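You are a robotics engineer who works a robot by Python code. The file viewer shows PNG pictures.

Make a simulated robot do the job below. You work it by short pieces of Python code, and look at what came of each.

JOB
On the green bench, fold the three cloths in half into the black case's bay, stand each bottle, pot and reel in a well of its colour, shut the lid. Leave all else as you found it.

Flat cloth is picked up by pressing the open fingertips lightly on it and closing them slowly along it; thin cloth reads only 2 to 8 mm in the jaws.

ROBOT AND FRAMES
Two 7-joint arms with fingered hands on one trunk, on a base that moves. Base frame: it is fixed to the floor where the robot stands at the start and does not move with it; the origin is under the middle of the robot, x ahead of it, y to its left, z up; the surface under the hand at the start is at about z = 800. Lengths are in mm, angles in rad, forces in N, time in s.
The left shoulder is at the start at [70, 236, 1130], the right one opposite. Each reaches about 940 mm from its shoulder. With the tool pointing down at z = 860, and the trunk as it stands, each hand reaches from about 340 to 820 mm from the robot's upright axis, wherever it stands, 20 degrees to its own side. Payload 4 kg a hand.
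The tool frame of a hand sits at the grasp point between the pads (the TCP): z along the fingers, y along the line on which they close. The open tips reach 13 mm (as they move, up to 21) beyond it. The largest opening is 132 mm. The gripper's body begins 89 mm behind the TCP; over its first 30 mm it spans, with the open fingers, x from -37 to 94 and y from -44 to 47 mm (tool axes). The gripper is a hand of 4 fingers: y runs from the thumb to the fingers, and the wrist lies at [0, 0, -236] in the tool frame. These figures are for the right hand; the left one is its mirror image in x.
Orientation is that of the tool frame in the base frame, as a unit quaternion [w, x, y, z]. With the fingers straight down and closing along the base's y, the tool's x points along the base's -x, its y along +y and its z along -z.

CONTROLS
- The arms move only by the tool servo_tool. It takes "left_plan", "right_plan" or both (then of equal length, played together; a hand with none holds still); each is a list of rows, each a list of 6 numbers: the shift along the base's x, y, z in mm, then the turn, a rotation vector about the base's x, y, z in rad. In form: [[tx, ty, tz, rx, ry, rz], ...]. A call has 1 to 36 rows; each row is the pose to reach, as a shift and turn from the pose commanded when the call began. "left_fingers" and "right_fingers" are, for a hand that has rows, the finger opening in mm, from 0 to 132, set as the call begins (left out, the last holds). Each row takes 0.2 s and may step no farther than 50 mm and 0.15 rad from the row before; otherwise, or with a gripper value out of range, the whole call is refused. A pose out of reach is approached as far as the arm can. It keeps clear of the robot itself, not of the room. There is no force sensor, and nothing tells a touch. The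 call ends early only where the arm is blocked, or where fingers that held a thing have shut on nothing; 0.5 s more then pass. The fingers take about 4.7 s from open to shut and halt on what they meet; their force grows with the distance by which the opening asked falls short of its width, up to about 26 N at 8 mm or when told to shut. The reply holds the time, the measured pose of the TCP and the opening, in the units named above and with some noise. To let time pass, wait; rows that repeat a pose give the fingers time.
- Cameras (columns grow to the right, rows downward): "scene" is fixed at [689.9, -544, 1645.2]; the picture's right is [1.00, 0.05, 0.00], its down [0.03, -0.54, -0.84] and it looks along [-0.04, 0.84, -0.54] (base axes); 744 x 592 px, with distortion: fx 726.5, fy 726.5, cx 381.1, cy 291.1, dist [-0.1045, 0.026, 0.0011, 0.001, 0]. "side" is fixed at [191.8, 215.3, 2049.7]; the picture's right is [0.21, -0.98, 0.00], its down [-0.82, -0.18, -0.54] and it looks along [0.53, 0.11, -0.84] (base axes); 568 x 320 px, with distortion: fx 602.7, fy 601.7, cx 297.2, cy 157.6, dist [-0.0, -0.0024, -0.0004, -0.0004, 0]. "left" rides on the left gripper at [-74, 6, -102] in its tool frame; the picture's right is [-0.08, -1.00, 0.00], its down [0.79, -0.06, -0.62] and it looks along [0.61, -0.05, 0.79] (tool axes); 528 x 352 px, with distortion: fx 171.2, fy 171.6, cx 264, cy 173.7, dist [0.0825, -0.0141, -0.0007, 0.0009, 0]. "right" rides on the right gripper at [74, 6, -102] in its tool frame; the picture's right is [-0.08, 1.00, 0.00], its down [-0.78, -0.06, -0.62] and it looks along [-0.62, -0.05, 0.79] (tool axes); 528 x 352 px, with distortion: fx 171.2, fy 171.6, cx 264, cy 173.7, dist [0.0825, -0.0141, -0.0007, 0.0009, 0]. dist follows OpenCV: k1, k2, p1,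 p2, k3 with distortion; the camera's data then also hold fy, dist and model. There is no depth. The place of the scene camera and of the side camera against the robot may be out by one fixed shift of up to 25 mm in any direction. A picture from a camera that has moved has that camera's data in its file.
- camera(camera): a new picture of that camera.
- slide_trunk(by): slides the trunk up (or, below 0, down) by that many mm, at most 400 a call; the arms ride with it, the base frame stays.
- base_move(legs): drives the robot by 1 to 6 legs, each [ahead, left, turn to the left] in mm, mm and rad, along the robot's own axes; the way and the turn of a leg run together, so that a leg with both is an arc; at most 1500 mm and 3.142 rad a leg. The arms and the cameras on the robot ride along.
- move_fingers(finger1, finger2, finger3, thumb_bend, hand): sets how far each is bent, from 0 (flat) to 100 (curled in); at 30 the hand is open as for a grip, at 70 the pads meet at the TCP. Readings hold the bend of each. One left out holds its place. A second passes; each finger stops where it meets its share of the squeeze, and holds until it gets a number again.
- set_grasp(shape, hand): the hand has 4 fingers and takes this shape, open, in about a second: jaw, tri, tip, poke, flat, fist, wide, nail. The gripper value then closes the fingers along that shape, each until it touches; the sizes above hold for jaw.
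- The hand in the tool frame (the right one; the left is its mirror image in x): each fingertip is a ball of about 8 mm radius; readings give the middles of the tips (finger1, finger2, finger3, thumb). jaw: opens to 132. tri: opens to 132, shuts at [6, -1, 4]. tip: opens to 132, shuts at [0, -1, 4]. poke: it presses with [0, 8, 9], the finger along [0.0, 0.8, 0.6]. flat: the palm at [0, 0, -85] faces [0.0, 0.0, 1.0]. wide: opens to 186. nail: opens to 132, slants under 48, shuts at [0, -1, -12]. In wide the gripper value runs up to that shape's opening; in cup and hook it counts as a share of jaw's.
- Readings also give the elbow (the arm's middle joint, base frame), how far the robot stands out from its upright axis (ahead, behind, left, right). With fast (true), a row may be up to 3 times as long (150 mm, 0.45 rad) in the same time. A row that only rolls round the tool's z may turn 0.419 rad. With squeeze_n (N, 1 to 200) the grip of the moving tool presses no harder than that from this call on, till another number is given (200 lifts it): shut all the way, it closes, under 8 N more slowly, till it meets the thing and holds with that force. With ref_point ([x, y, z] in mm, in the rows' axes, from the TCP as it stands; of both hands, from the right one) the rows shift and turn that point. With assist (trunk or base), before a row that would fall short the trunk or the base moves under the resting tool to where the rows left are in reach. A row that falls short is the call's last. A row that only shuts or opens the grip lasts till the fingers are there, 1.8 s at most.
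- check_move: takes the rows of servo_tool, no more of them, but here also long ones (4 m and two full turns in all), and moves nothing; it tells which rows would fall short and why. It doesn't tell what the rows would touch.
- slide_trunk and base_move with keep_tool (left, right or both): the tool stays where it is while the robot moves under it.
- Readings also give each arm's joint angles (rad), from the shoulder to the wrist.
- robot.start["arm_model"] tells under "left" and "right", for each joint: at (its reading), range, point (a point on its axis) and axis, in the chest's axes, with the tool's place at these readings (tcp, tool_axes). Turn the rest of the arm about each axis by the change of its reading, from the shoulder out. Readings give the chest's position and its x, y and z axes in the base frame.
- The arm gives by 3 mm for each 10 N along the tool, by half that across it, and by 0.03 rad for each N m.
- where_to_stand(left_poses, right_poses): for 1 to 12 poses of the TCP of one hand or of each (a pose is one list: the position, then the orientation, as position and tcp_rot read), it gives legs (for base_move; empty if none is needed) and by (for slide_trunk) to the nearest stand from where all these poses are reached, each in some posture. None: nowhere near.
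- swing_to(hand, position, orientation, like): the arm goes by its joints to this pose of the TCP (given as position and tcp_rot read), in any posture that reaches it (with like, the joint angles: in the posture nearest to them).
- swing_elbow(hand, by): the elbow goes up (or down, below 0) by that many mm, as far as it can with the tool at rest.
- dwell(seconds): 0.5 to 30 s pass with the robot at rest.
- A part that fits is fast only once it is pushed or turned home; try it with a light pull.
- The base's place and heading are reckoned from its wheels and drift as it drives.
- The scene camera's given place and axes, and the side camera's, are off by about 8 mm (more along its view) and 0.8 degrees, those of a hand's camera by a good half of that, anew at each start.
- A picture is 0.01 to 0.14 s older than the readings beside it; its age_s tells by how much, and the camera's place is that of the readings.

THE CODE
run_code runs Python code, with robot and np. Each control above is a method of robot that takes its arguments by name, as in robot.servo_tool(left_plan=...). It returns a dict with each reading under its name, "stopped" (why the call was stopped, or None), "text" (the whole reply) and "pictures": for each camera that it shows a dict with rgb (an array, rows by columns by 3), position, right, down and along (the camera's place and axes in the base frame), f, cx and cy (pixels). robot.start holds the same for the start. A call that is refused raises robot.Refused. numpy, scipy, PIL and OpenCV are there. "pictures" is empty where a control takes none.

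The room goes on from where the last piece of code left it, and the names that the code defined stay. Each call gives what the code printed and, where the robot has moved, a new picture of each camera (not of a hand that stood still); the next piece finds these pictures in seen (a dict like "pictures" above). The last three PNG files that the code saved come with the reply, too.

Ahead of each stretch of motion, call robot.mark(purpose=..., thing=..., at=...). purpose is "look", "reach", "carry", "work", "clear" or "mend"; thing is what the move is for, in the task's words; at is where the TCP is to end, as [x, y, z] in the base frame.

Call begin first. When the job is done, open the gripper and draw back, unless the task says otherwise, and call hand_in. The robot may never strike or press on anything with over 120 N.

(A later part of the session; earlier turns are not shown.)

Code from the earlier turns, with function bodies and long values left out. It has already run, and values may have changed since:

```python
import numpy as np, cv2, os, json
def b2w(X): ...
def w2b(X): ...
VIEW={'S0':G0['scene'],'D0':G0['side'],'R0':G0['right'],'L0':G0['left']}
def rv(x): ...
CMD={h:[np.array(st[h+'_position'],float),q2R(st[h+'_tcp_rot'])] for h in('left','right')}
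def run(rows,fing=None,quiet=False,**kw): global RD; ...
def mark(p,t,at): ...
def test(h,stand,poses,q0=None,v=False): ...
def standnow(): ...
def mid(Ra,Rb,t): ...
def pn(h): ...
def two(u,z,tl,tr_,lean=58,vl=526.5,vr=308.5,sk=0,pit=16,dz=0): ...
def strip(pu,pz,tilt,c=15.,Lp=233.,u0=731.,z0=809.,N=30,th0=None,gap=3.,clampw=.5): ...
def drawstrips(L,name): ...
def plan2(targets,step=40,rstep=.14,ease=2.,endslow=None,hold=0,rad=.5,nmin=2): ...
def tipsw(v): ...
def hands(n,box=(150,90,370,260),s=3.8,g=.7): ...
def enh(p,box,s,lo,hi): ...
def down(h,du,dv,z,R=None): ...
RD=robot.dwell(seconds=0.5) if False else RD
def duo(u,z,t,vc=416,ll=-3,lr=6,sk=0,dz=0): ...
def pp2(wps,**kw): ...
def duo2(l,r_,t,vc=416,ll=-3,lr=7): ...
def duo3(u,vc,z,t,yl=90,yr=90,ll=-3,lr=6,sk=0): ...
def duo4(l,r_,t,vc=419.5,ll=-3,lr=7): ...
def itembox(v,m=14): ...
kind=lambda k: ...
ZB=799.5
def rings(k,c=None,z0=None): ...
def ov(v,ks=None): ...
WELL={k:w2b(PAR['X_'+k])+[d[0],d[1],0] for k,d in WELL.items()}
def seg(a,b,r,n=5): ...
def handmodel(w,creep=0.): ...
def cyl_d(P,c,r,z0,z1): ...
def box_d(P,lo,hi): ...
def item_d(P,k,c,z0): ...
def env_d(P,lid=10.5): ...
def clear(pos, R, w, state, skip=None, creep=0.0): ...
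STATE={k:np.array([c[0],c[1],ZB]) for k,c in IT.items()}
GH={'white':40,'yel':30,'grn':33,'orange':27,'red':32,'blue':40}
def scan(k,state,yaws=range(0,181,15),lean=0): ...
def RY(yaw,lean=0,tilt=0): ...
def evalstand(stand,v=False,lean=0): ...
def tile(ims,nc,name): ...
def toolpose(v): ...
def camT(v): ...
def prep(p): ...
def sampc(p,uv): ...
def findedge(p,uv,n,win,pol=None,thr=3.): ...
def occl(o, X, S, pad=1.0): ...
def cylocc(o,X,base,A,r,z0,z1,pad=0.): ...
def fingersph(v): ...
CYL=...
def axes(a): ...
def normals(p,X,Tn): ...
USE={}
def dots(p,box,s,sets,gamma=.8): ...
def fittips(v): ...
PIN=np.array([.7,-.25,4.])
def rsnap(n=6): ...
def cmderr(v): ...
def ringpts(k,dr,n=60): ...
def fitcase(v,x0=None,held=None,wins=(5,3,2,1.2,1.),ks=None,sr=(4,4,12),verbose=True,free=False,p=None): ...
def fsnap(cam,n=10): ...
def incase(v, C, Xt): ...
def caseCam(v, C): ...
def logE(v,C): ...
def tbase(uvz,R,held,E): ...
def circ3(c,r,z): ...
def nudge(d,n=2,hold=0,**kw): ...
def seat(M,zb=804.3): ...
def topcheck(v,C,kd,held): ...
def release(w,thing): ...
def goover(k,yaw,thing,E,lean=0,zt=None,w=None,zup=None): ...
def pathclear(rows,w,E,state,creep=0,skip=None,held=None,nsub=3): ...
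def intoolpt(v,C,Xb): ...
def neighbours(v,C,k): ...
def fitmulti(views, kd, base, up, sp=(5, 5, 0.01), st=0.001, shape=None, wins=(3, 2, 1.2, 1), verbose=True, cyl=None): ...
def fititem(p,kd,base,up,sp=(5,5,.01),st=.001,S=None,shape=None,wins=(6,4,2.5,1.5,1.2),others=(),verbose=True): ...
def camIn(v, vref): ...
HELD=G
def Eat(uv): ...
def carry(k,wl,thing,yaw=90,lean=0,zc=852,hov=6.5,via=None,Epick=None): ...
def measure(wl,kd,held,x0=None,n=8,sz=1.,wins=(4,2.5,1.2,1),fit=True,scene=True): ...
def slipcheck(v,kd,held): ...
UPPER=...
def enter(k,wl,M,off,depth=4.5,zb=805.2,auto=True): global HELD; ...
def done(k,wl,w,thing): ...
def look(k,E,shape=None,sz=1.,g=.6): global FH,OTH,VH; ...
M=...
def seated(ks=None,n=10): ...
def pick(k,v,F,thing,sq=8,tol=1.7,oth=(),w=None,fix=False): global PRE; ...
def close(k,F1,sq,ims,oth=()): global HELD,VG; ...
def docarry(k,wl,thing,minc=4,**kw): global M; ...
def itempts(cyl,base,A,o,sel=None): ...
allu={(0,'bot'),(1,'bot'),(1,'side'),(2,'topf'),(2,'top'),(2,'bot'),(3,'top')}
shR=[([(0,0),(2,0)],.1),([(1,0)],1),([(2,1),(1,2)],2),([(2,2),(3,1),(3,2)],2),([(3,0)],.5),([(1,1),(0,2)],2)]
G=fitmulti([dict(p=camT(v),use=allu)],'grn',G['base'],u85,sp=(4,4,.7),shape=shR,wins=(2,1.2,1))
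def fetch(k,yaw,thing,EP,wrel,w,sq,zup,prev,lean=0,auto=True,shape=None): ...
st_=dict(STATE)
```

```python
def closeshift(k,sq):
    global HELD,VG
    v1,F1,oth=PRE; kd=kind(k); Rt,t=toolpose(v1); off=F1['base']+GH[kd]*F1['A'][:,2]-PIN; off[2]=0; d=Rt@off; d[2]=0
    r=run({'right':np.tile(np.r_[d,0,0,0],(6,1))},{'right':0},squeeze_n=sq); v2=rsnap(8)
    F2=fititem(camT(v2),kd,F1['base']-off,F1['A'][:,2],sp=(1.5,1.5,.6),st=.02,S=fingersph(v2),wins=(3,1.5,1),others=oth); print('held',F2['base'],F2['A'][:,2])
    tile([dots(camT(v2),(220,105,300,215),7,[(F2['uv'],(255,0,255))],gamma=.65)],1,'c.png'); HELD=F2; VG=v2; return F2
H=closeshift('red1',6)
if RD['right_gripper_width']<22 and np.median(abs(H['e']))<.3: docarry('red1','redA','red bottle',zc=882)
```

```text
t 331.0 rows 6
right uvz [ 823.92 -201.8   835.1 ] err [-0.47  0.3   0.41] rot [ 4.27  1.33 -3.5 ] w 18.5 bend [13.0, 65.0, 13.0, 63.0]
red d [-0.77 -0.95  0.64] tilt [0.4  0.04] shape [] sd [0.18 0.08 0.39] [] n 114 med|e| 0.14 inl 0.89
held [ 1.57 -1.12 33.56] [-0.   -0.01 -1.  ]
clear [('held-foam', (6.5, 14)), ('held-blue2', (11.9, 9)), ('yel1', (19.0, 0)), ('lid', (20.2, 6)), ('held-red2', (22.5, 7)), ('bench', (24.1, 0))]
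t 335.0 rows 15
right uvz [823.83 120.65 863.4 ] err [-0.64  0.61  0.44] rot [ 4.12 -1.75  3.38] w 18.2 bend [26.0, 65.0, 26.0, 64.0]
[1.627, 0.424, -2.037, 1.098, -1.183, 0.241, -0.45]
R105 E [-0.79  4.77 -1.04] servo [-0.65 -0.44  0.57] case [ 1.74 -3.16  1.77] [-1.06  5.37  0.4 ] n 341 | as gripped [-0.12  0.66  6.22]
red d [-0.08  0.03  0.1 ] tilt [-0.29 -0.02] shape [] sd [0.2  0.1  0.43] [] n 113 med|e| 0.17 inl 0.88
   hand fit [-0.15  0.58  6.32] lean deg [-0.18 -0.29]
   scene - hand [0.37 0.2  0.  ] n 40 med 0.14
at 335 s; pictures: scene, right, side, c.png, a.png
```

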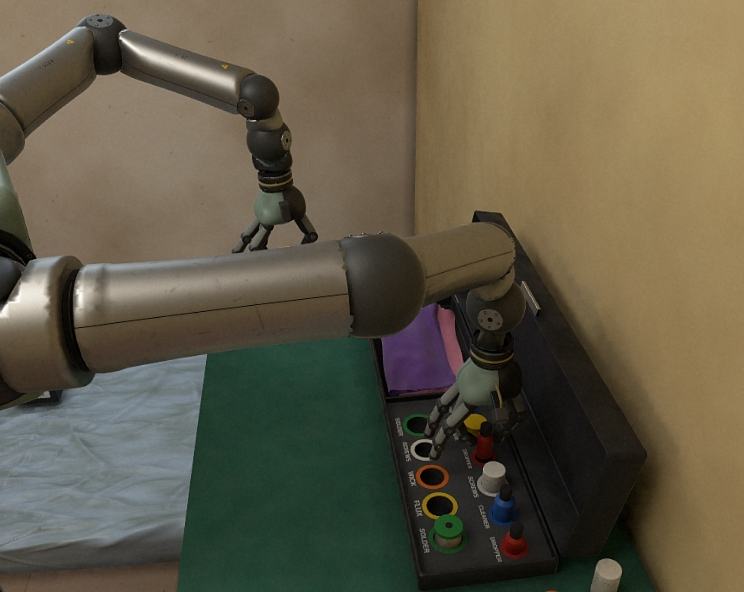

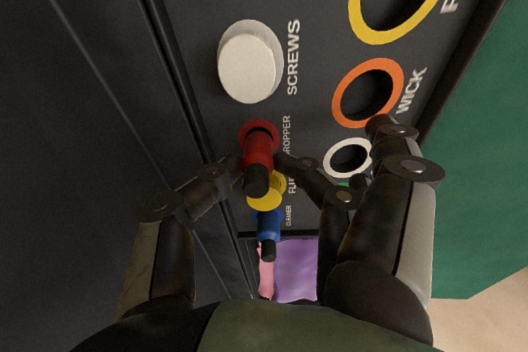

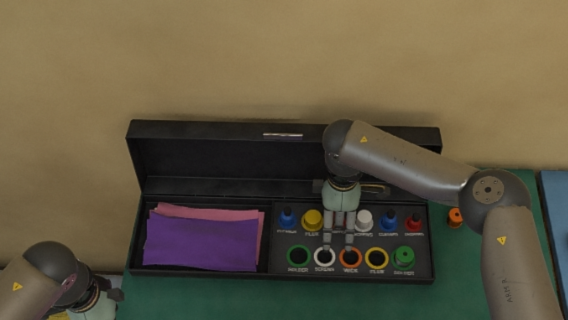

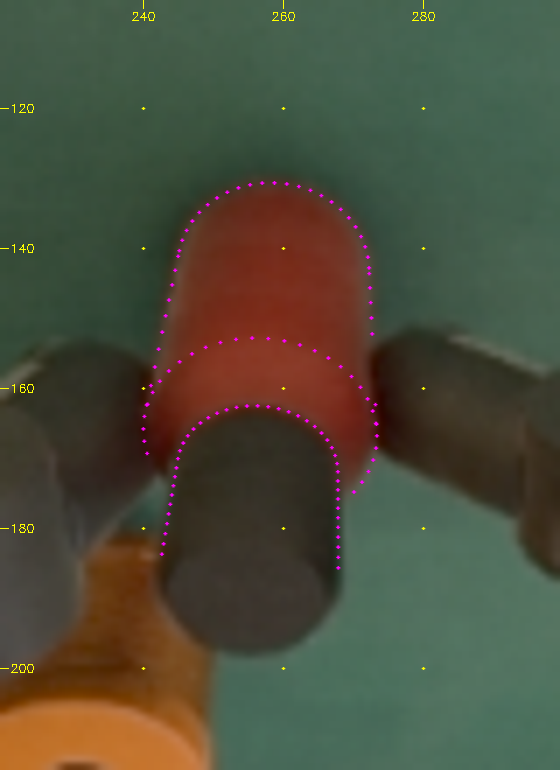

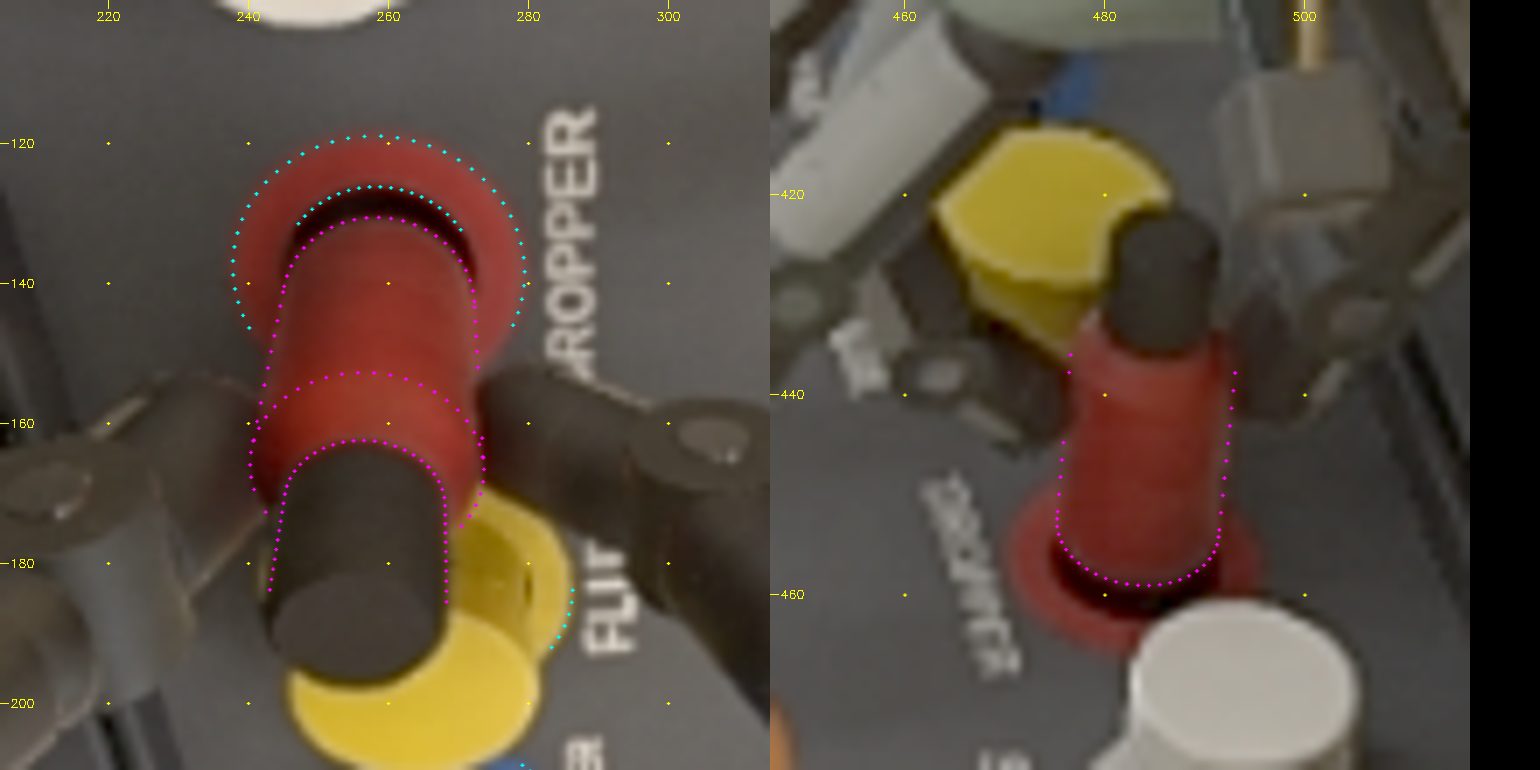

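```python
ok,M2=enter('red1','redA',M,np.array([0,.3,6.3]),zb=806)
v='R91'; Rt,t=toolpose(v); b0=Rt.T@(b2w(STATE['orange'])-(VIEW[v]['tcp']+b2w([.6,2.6,-1.8]))); u85=Rt.T@rv(b2w([1,3.5,0])*1e-3)@[0,0,1]
CYL['orange']=[(17.05,0,3.5),(16,3.5,28),(17.05,28,34),(5,34,34)]; USE['orange']=USE['grn']|{(0,'bot')}; UPPER['orange']=UPPER['grn']
G=fitmulti([dict(p=camT(v),use=allu)],'orange',b0,u85,sp=(4,4,.7),wins=(5,3,2)); G=fitmulti([dict(p=camT(v),use=allu)],'orange',G['base'],u85,sp=(4,4,.7),shape=shR,wins=(2,1.2,1)); print(b0,G['base'],G['cyl'].round(2).tolist())
tile([dots(camT(v),(55,155,145,225),10,[(G['uv'],(255,0,255))],gamma=.6)],1,'c.png')
st_=dict(STATE); st_.pop('red1'); GH['orange']=27; scan('orange',st_,range(85,121,7))
```

```text
t 336.0 rows 3
right uvz [824.39 119.75 853.4 ] err [-0.08  0.01  1.24] rot [ 4.12 -1.75  3.38] w 18.2 bend [26.0, 65.0, 26.0, 64.0]
R106 E [-0.38  3.7   0.23] servo [ 0.08 -1.28  1.27] case [ 2.06 -2.89  1.18] [0.29 7.29 0.57] n 290 | as gripped [ 0.31 -0.83 -3.19]
   top moved in hand [-0.03  0.02 -0.  ] med 0.20
t 336.7 rows 3
right uvz [823.93 120.64 841.4 ] err [-0.39  0.49  2.18] rot [ 4.12 -1.75  3.38] w 18.5 bend [26.0, 65.0, 26.0, 64.0]
R107 E [-0.78  4.01  0.59] servo [-0.47 -0.48  2.18] case [ 2.03 -2.4   1.74] [ 0.    5.41 -0.12] n 270 | as gripped [ -0.31  -0.05 -15.78]
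   top moved in hand [-0.37 -0.04  0.  ] med 0.19
OK
orange d [ 0.76  0.3  -0.15] tilt [0.01 0.01] shape [] sd [0.15 0.23 0.17] [] n 185 med|e| 0.28 inl 0.89
Traceback (most recent call last):
  File "code169", line 4, in <module>
    G=fitmulti([dict(p=camT(v),use=allu)],'orange',b0,u85,sp=(4,4,.7),wins=(5,3,2)); G=fitmulti([dict(p=camT(v),use=allu)],'orange',G['base'],u85,sp=(4,4,.7),shape=shR,wins=(2,1.2,1)); print(b0,G['base'],G['cyl'].round(2).tolist())
                                                                                       ~~~~~~~~^^^^^^^^^^^^^^^^^^^^^^^^^^^^^^^^^^^^^^^^^^^^^^^^^^^^^^^^^^^^^^^^^^^^^^^^^^^^^^^^^^^^^^^^
  File "code146", line 23, in fitmulti
    e=err(x); J=np.array([(err(x+np.eye(len(x))[i]*min(sig[i],1)*.01)-e)/(min(sig[i],1)*.01) for i in range(len(x))]).T
                           ~~~^^^^^^^^^^^^^^^^^^^^^^^^^^^^^^^^^^^^^^^
  File "code146", line 21, in <lambda>
    err=lambda x:np.concatenate([((proj(p,itempts(*un(x),p['position'])[0][ok])-E)*n).sum(1) for p,ok,E,n,_,_ in D]); w0=np.concatenate([d[4] for d in D])
                                          ~~~~~~~~~~~~~~~~~~~~~~~~~~~~~~~~^^^^
IndexError: boolean index did not match indexed array along axis 0; size of axis is 328 but size of corresponding boolean axis is 308
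at 337 s; pictures: scene, right, side, b.png
```

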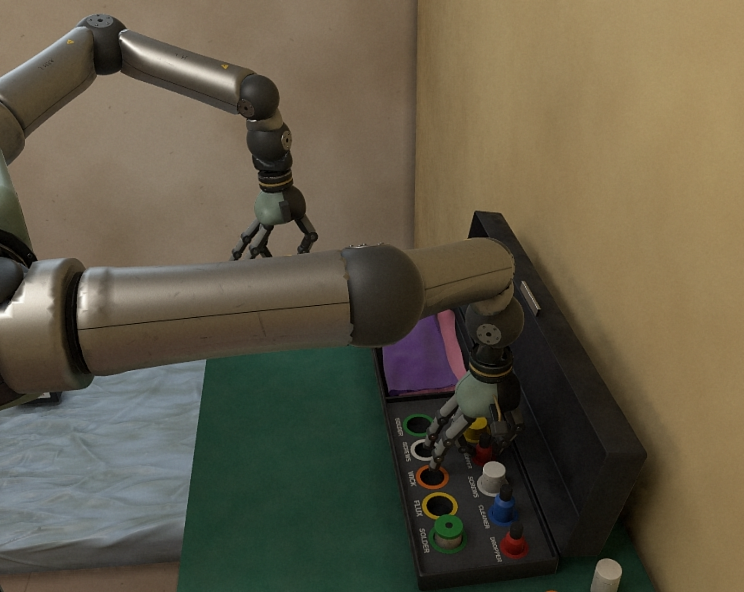

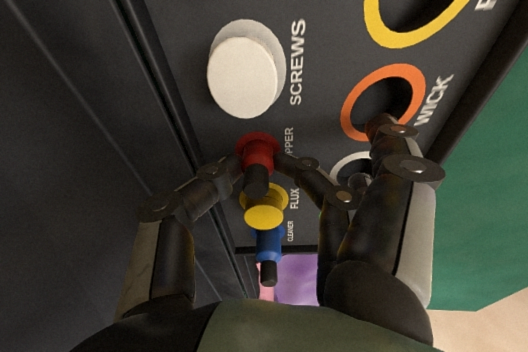

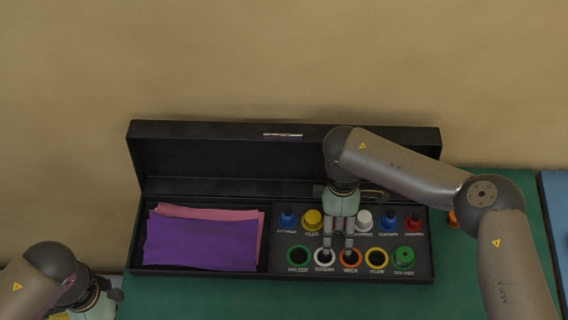

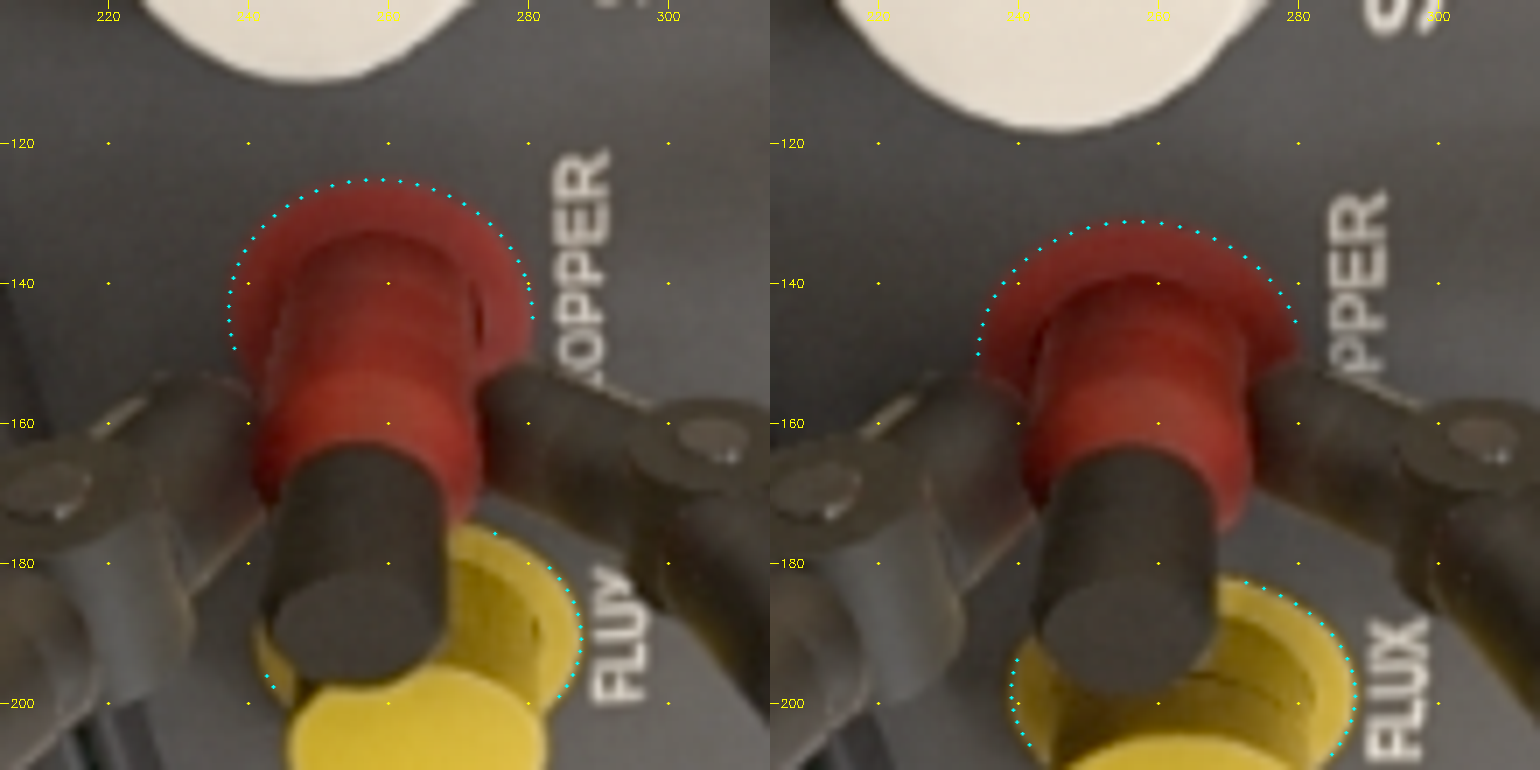

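```python
def itempts(cyl,base,A,o,sel=None):
    oc=(o-base)@A; ph=np.arctan2(oc[1],oc[0]); X=[];Tn=[];tag=[]
    for i,(r,z0,z1) in enumerate(cyl):
        al=np.arccos(min(.999,r/np.hypot(*oc[:2]))); a0=np.linspace(-np.pi,np.pi,48,endpoint=False)
        a=ph+a0; X+=list(np.c_[r*np.cos(a),r*np.sin(a),0*a+z1]); Tn+=list(np.c_[-np.sin(a),np.cos(a),0*a]); tag+=[(i,'topf' if (len(cyl)>2 and i==2 and abs(q)>1.5) else 'top') for q in a0]
        a=ph+np.linspace(-al,al,24); X+=list(np.c_[r*np.cos(a),r*np.sin(a),0*a+z0]); Tn+=list(np.c_[-np.sin(a),np.cos(a),0*a]); tag+=[(i,'bot')]*24
        if len(cyl)<3 or i==1:
            for sg in(-1,1):
                zz=np.linspace(z0+1.5,z1-1.5,10); X+=[[r*np.cos(ph+sg*al),r*np.sin(ph+sg*al),z] for z in zz]; Tn+=[[0,0,1]]*10; tag+=[(i,'side')]*10
    return base+np.array(X)@A.T,np.array(Tn)@A.T,tag
G=fitmulti([dict(p=camT(v),use=allu)],'orange',G['base'],u85,sp=(4,4,.7),shape=shR,wins=(2,1.2,1)); print(b0,G['base'],G['cyl'].round(2).tolist())
tile([dots(camT(v),(55,155,145,225),10,[(G['uv'],(255,0,255))],gamma=.6)],1,'b.png'); CYL['orange']=[tuple(c) for c in G['cyl']]
st_=dict(STATE); st_.pop('red1'); GH['orange']=27; scan('orange',st_,range(85,121,7))
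done('red1','redA',36,'red bottle')
fetch('orange',99,'orange reel',b2w([.6,2.3,-1.6]),36,46,7,898,'red1',auto=False)
```

```text
orange d [-0.05  0.05  0.14] tilt [0.   0.01] shape [ 0.03  0.07  0.14 -0.07 -0.17 -0.55] sd [0.4  0.61 0.55] [0.07 0.09 0.18 0.19 0.06 0.19] n 179 med|e| 0.21 inl 0.92
[ -26.4  -145.5    35.15] [ -27.11 -145.14   35.16] [[17.08, 0.0, 2.95], [16.07, 2.95, 28.14], [17.08, 28.14, 33.93], [4.83, 33.93, 33.93]]
orange
   85:  23 rim   | 23 rim   
   92:  21 white2| 24 white2
   99:  19 white2| 22 white2
   106:  18 white2| 21 white2
   113:  18 white2| 21 white2
   120:  19 white2| 22 white2
t 338.4 rows 1
right uvz [823.47 120.31 840.4 ] err [-0.85  0.16  1.18] rot [ 4.12 -1.75  3.38] w 34.8 bend [2.0, 59.0, 3.0, 59.0]
clear [('lid', (-6.0, 7)), ('foam', (5.7, 0)), ('red1', (5.8, 0)), ('orange', (8.2, 10)), ('rim', (10.6, 0)), ('blue2', (15.3, 5))]
not moved
at 338 s; pictures: scene, right, side, b.png
```

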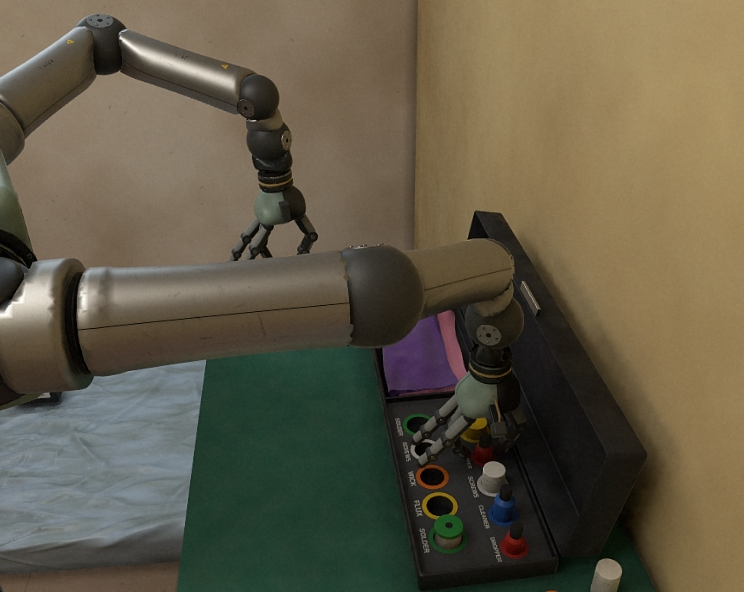

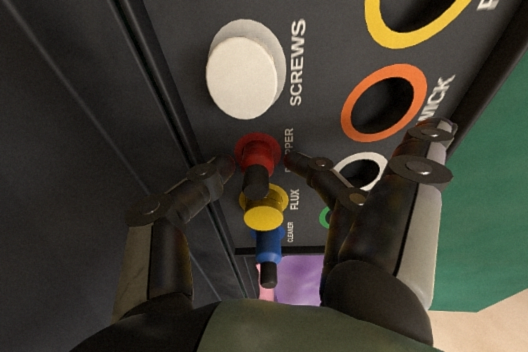

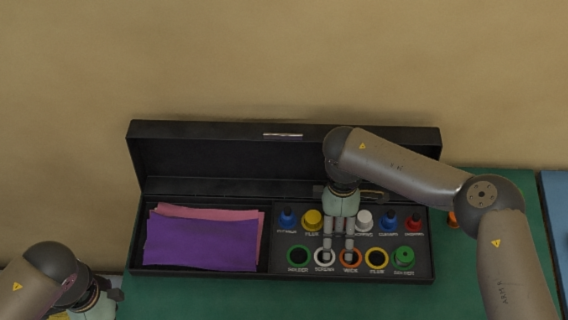

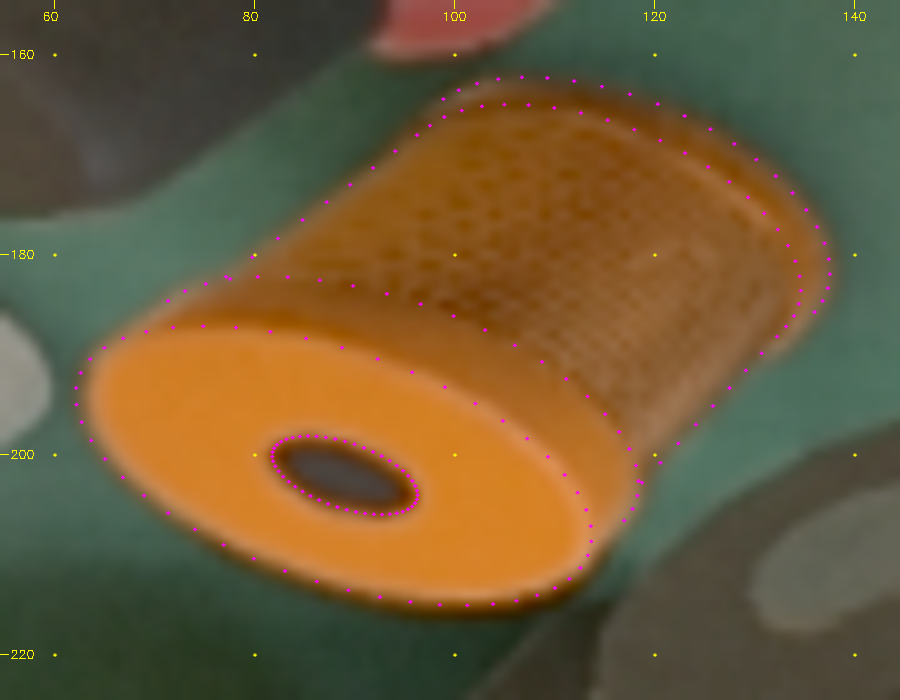

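```python
def goover(k,yaw,thing,E,lean=0,zt=None,w=None,zup=None,via=(),tilt=0):
    R=RY(yaw,lean,tilt); c=STATE[k]; kd=kind(k); zt=zt or ZB+CYL[kd][-1][2]+15; P0,R0=CMD['right']; tp=lambda u,v,z,R=R:(b2w([u,v,z])-R@PIN-E,R)
    here=w2b(P0+E+R0@PIN); zu=zup or max(zt,here[2]+40)+12; last=via[-1][:2] if len(via) else here[:2]; dv=np.array([c[0]-last[0],c[1]-last[1]]); dv/=np.linalg.norm(dv)
    way=[(P0+[0,0,zu-here[2]],R0)]+[tp(q[0],q[1],q[2],mid(R0,R,q[3])) for q in via]+[tp(c[0]-dv[0]*8,c[1]-dv[1]*8,zt+18 if len(via) else max(zu,zt+12)),tp(c[0],c[1],zt)]
    rows=plan2({'right':way},step=40,rad=[18]+[.5]*len(via)+[20],ease=1.8,endslow=2.5); return rows,tp(c[0],c[1],ZB+GH[kd])[0]
def fetch(k,yaw,thing,EP,wrel,w,sq,zup,prev,lean=0,auto=True,shape=None,via=(),minc=7):
    rows,at=goover(k,yaw,thing,EP,zup=zup,lean=lean,via=via); cl=pathclear(rows,max(w,wrel),EP,STATE)
    if min(d for k_,(d,i) in cl.items() if not(k_ in(prev,'rim','foam') and i==0))<minc: print('not moved'); return
    mark('reach',thing,at); run(rows,{'right':w} if w>wrel+2 else None); F=look(k,EP,shape=shape)
    if auto and np.median(abs(F['e']))<.3 and np.hypot(*F['base'][:2])<6:
        import shutil; shutil.copy('a.png','c.png'); return pick(k,VH,F,thing,sq=sq,oth=OTH,w=w if w<wrel-2 else None)
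def pick(k,v,F,thing,sq=8,tol=1.9,oth=(),w=None):
    kd=kind(k); Rt,t=toolpose(v); up=F['A'][:,2]; dW=Rt@(F['base']+GH[kd]*up-PIN)+(cmderr(v)[0]-b2w([-.35,-.6,.45]))*.8; P0,R=CMD['right']
    rows=plan2({'right':[(P0+dW*[1,1,.35],R),(P0+dW,R)]},step=18,ease=1.5); mark('reach',thing,P0+dW); run(rows,{'right':w} if w else None)
    v1=rsnap(); Rt1,t1=toolpose(v1); mv=lambda X:Rt1.T@(Rt@X+t-t1); b1=mv(F['base']); up1=Rt1.T@Rt@up; oth=[(mv(b),Rt1.T@Rt@A,c) for b,A,c in oth]
    F1=fititem(camT(v1),kd,b1,up1,sp=(1.5,1.5,.7),S=fingersph(v1),wins=(3,1.5,1),others=oth); off=F1['base']+GH[kd]*up1-PIN; print('offset at pinch',off)
    ims=[dots(camT(v1),(220,105,300,215),7,[(F1['uv'],(255,0,255))],gamma=.65)]; global PRE; PRE=(v1,F1,oth)
    if np.hypot(*off[:2])>tol: tile(ims,2,'a.png'); print('NOT closing'); return None
    return close(k,F1,sq,ims,oth)
GH['orange']=28; USE['orange']={(0,'bot'),(1,'side'),(2,'topf'),(2,'top'),(3,'top')}; UPPER['orange']={(2,'topf'),(2,'top'),(3,'top')}
H=fetch('orange',97,'orange reel',b2w([.6,2.3,-1.6]),36,46,7,895,'red1',via=[(800,-120,895,.8)])
```

```text
clear [('foam', (5.5, 0)), ('rim', (5.8, 0)), ('lid', (9.9, 0)), ('red1', (10.8, 0)), ('orange', (11.4, 11)), ('blue2', (14.1, 5))]
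t 342.1 rows 12
right uvz [ 848.82 -142.55  855.1 ] err [-0.05  0.6   1.07] rot [ 2.83 -0.06 -3.5 ] w 44.6 bend [1.0, 56.0, 1.0, 56.0]
orange d [ 0.1   0.78 -0.  ] tilt [0.01 0.02] shape [] sd [0.06 0.05 0.01] [] n 131 med|e| 0.21 inl 0.92
orange d [ 0.06 -0.01 -0.13] tilt [0.01 0.03] shape [] sd [0.15 0.05 0.28] [] n 131 med|e| 0.20 inl 0.93
R108 expected [ 1.04 -0.23 53.84] found [ 0.88  0.55 53.97] [[17.08, 0.0, 2.95], [16.07, 2.95, 28.14], [17.08, 28.14, 33.93], [4.83, 33.93, 33.93]]
t 343.0 rows 3
right uvz [ 848.08 -142.73  832.6 ] err [-0.37  0.37  0.17] rot [ 2.89  2.77 -3.5 ] w 44.6 bend [1.0, 56.0, 1.0, 56.0]
orange d [ 0.08 -0.26 -1.14] tilt [0.01 0.01] shape [] sd [0.14 0.05 0.21] [] n 127 med|e| 0.19 inl 0.97
offset at pinch [-0.15 -0.34  0.68]
t 344.5 rows 1
right uvz [ 848.23 -142.45  833.1 ] err [-0.22  0.65  0.67] rot [ 2.83 -0.06 -3.5 ] w 29.3 bend [9.0, 62.0, 11.0, 61.0]
orange d [-0.06  0.08  0.83] tilt [0.16 0.63] shape [] sd [0.14 0.1  0.2 ] [] n 128 med|e| 0.14 inl 0.88
held [ 0.76 -0.44 31.85] [-0.02 -0.01 -1.  ]
at 345 s; pictures: scene, right, side, c.png, a.png
```

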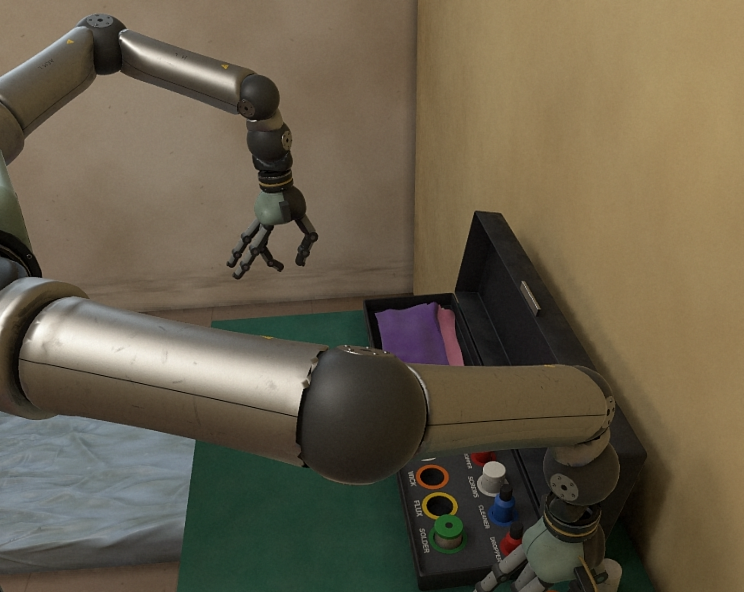

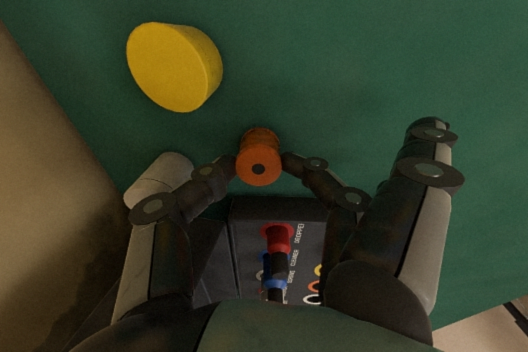

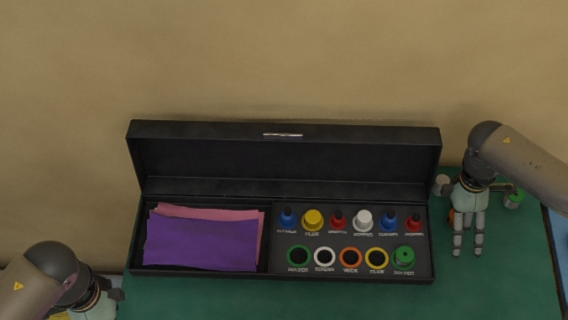

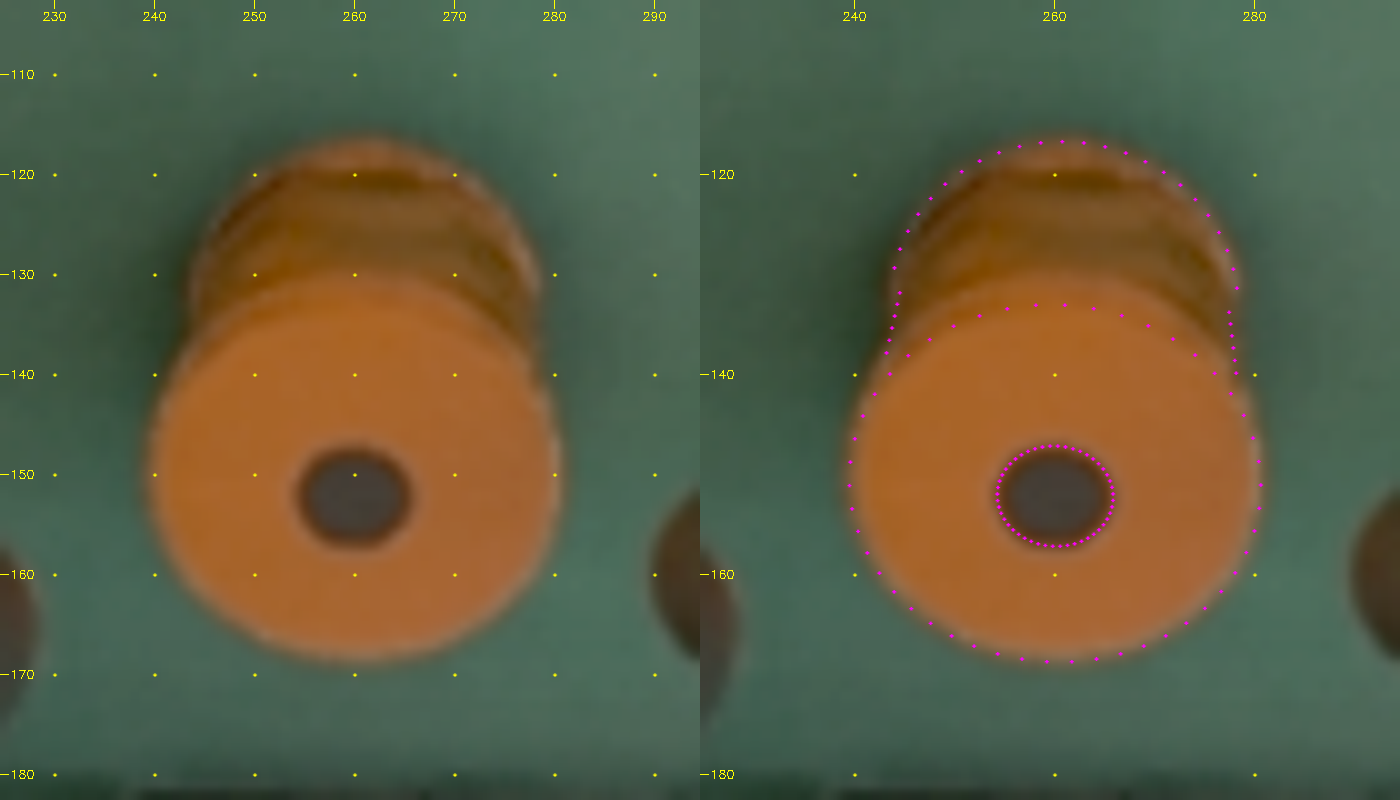

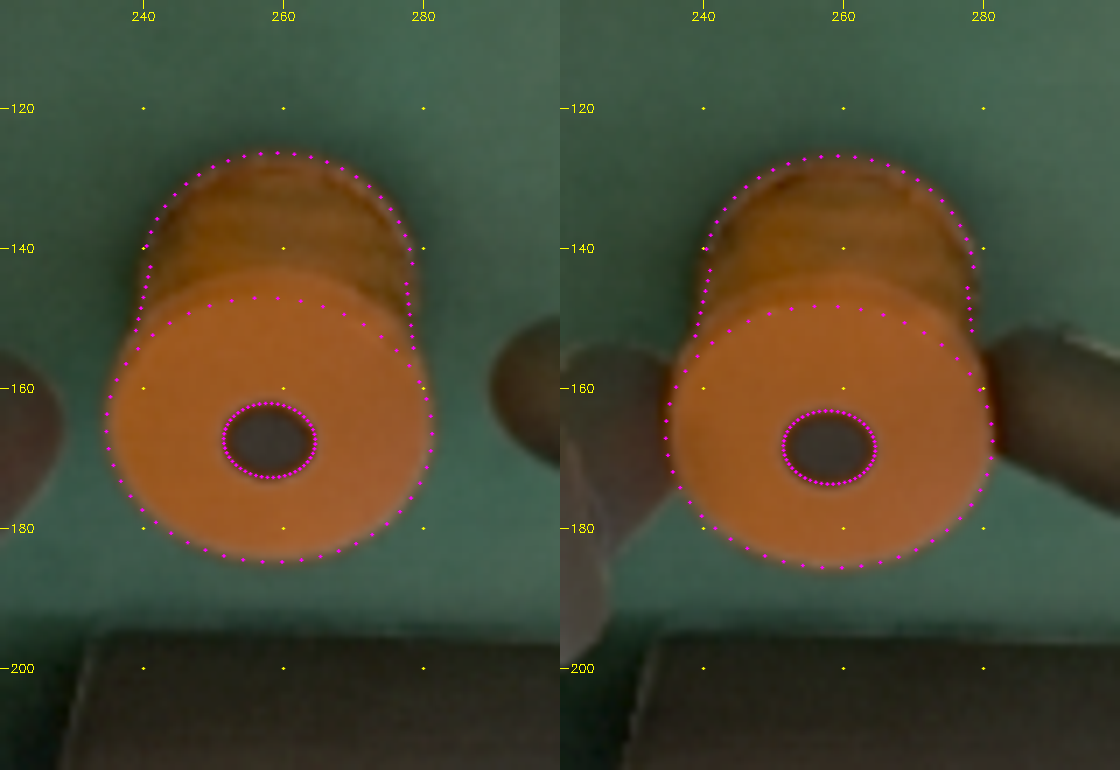

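```python
st_=dict(STATE); st_.pop('orange'); print(sorted(clear(w2b(tbase([*WELL['or'][:2],806],RY(90),HELD,0)[0]),RY(90),42,st_,creep=1).items(),key=lambda kv:kv[1])[:4])
docarry('orange','or','orange reel',zc=862,via=[([770,-100,874],RY(94))])
```

```text
[('foam', 2.352785322403065), ('rim', 3.4760423127946947), ('bench', 24.852785322403065), ('white1', 26.572368703495954)]
clear [('held-foam', (6.3, 11)), ('rim', (21.7, 11)), ('bench', (22.1, 0)), ('held-grn2', (22.1, 7)), ('white2', (23.7, 0)), ('foam', (25.0, 11))]
t 347.4 rows 12
right uvz [740.29  91.97 861.7 ] err [-1.09  1.47  0.45] rot [0.23 2.82 0.56] w 29.3 bend [26.0, 62.0, 27.0, 61.0]
[1.656, 0.623, -2.005, 1.562, -1.185, 0.073, -0.22]
R111 E [-0.95  4.84 -0.89] servo [-1.1   0.16  0.4 ] case [ 1.51 -2.61  1.44] [-0.24  3.35 -5.99] n 493 | as gripped [-0.59  0.83  6.34]
orange d [-0.16  0.13  0.15] tilt [0.14 0.03] shape [] sd [0.14 0.09 0.21] [] n 130 med|e| 0.15 inl 0.91
   hand fit [-0.71  0.68  6.5 ] lean deg [0.39 0.8 ]
   scene - hand [-0.04  0.31 -0.  ] n 36 med 0.11
at 347 s; pictures: scene, right, side, a.png
```

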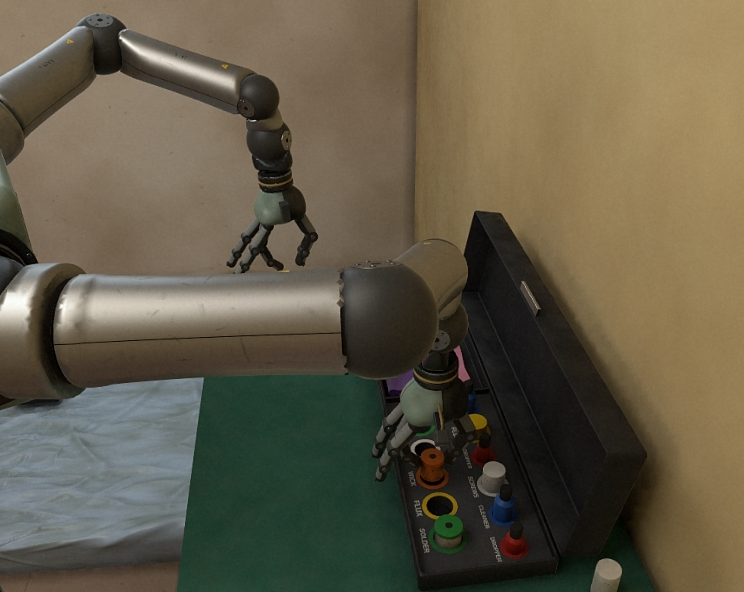

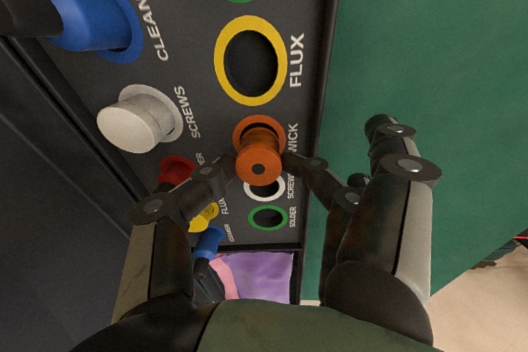

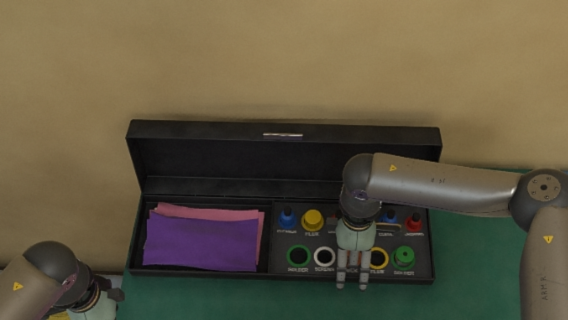

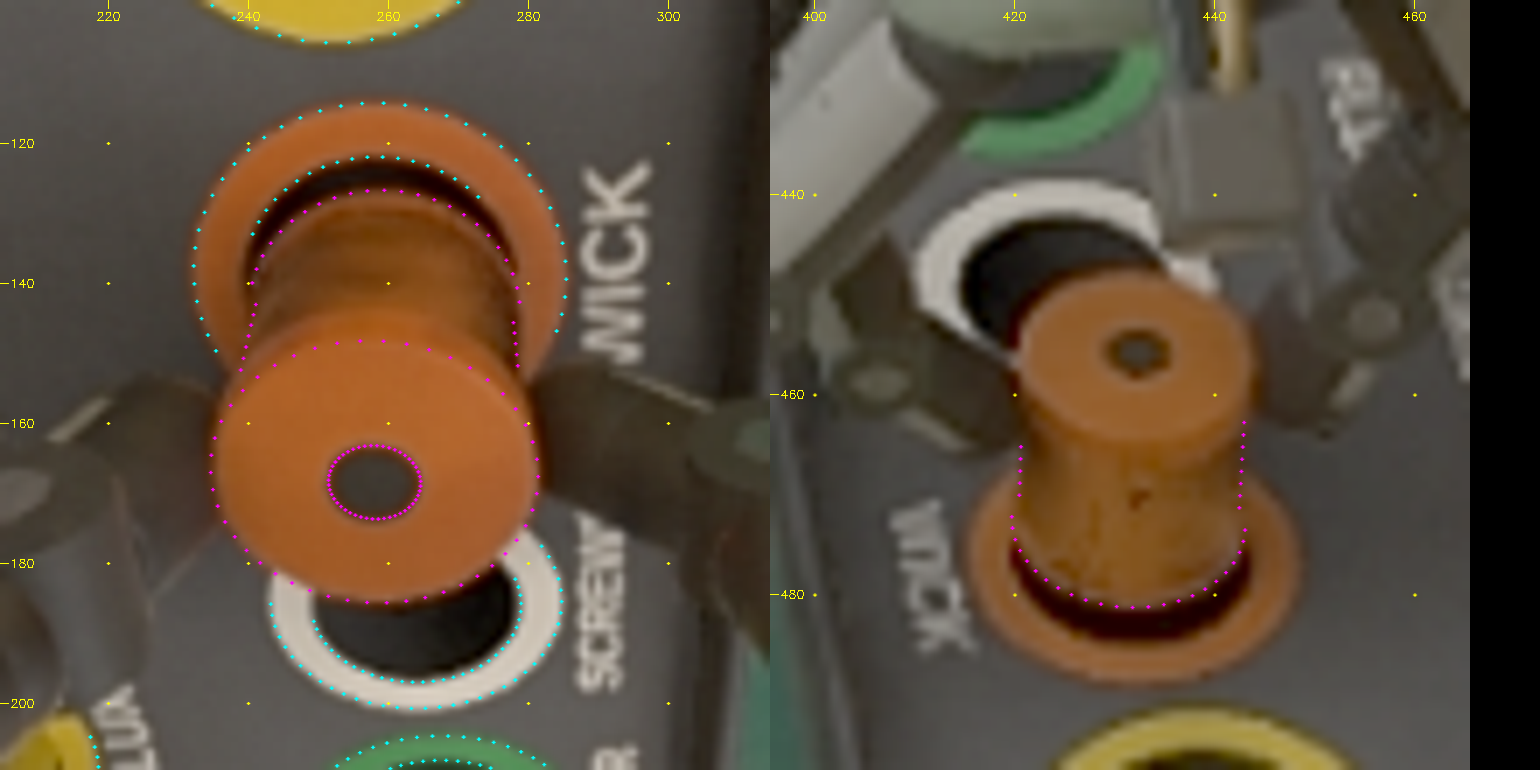

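```python
ok,M2=enter('orange','or',M,np.array([-.25,0.0,6.5]),zb=806.6)
st_=dict(STATE); st_.pop('orange'); scan('yel1',st_,range(80,111,10)); st_.pop('yel1'); scan('grn1',st_,range(70,111,10))
for k in('yel1','grn1'): test('right',standnow(),[((*STATE[k][:2],855),RY(90)),((*STATE[k][:2],832),RY(90)),((*STATE[k][:2],890),RY(90))],v=True)
```

```text
t 349.1 rows 3
right uvz [741.4   91.29 851.2 ] err [-0.24  0.78  0.95] rot [ 0.23  2.82 -0.96] w 29.3 bend [26.0, 62.0, 27.0, 61.0]
R112 E [-0.87  4.58 -0.89] servo [-0.47 -0.35  1.12] case [ 2.14 -2.81  2.16] [1.45 2.69 0.41] n 483 | as gripped [-0.44  0.39 -4.51]
   top moved in hand [ 0.01 -0.02 -0.  ] med 0.19
t 350.0 rows 3
right uvz [741.48  90.56 840.  ] err [-0.37  0.25  0.81] rot [ 1.75  4.11 -3.78] w 29.3 bend [26.0, 62.0, 27.0, 61.0]
R113 E [-0.16  3.89 -1.04] servo [-0.11 -0.82  0.7 ] case [ 1.82 -2.6   1.89] [1.28 2.22 0.23] n 508 | as gripped [  0.48  -0.48 -15.71]
   top moved in hand [ 0.01 -0.01 -0.  ] med 0.17
OK
yel1
   80:  42 wall  | 44 lid   
   90:  42 wall  | 44 lid   
   100:  42 wall  | 46 wall  
   110:  45 white2| 46 white2
grn1
   70:  36 wall  | 39 wall  
   80:  34 wall  | 37 wall  
   90:  33 wall  | 36 wall  
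   100:  34 wall  | 37 wall  
   110:  36 wall  | 39 wall  
right (np.float64(894.5850425953324), np.float64(-198.2000405885404), 855) q [1.53, 0.84, -1.98, 0.76, -1.24, 0.29, -1.18] err 0 margin 0.23 j5 elbow [ 619.69 -225.59 1245.25]
right (np.float64(894.5850425953324), np.float64(-198.2000405885404), 832) q [1.44, 0.82, -1.89, 0.69, -1.23, 0.26, -1.23] err 0 margin 0.23 j5 elbow [ 620.72 -217.13 1225.85]
right (np.float64(894.5850425953324), np.float64(-198.2000405885404), 890) q [1.58, 0.87, -1.93, 0.8, -1.33, 0.24, -1.2] err 0 margin 0.14 j5 elbow [ 617.21 -234.06 1260.7 ]
right (np.float64(902.8855927676465), np.float64(-276.1649731909874), 855) q [1.49, 0.79, -2.17, 0.46, -1.19, 0.54, -1.37] err 0 margin 0.27 j5 elbow [ 623.32 -210.85 1230.41]
right (np.float64(902.8855927676465), np.float64(-276.1649731909874), 832) q [1.44, 0.75, -2.22, 0.41, -1.12, 0.61, -1.32] err 0 margin 0.34 j5 elbow [ 623.8  -201.81 1214.27]
right (np.float64(902.8855927676465), np.float64(-276.1649731909874), 890) q [1.57, 0.82, -2.11, 0.5, -1.29, 0.46, -1.42] err 0 margin 0.17 j5 elbow [ 621.77 -220.76 1251.34]
at 350 s; pictures: scene, right, side, b.png
```

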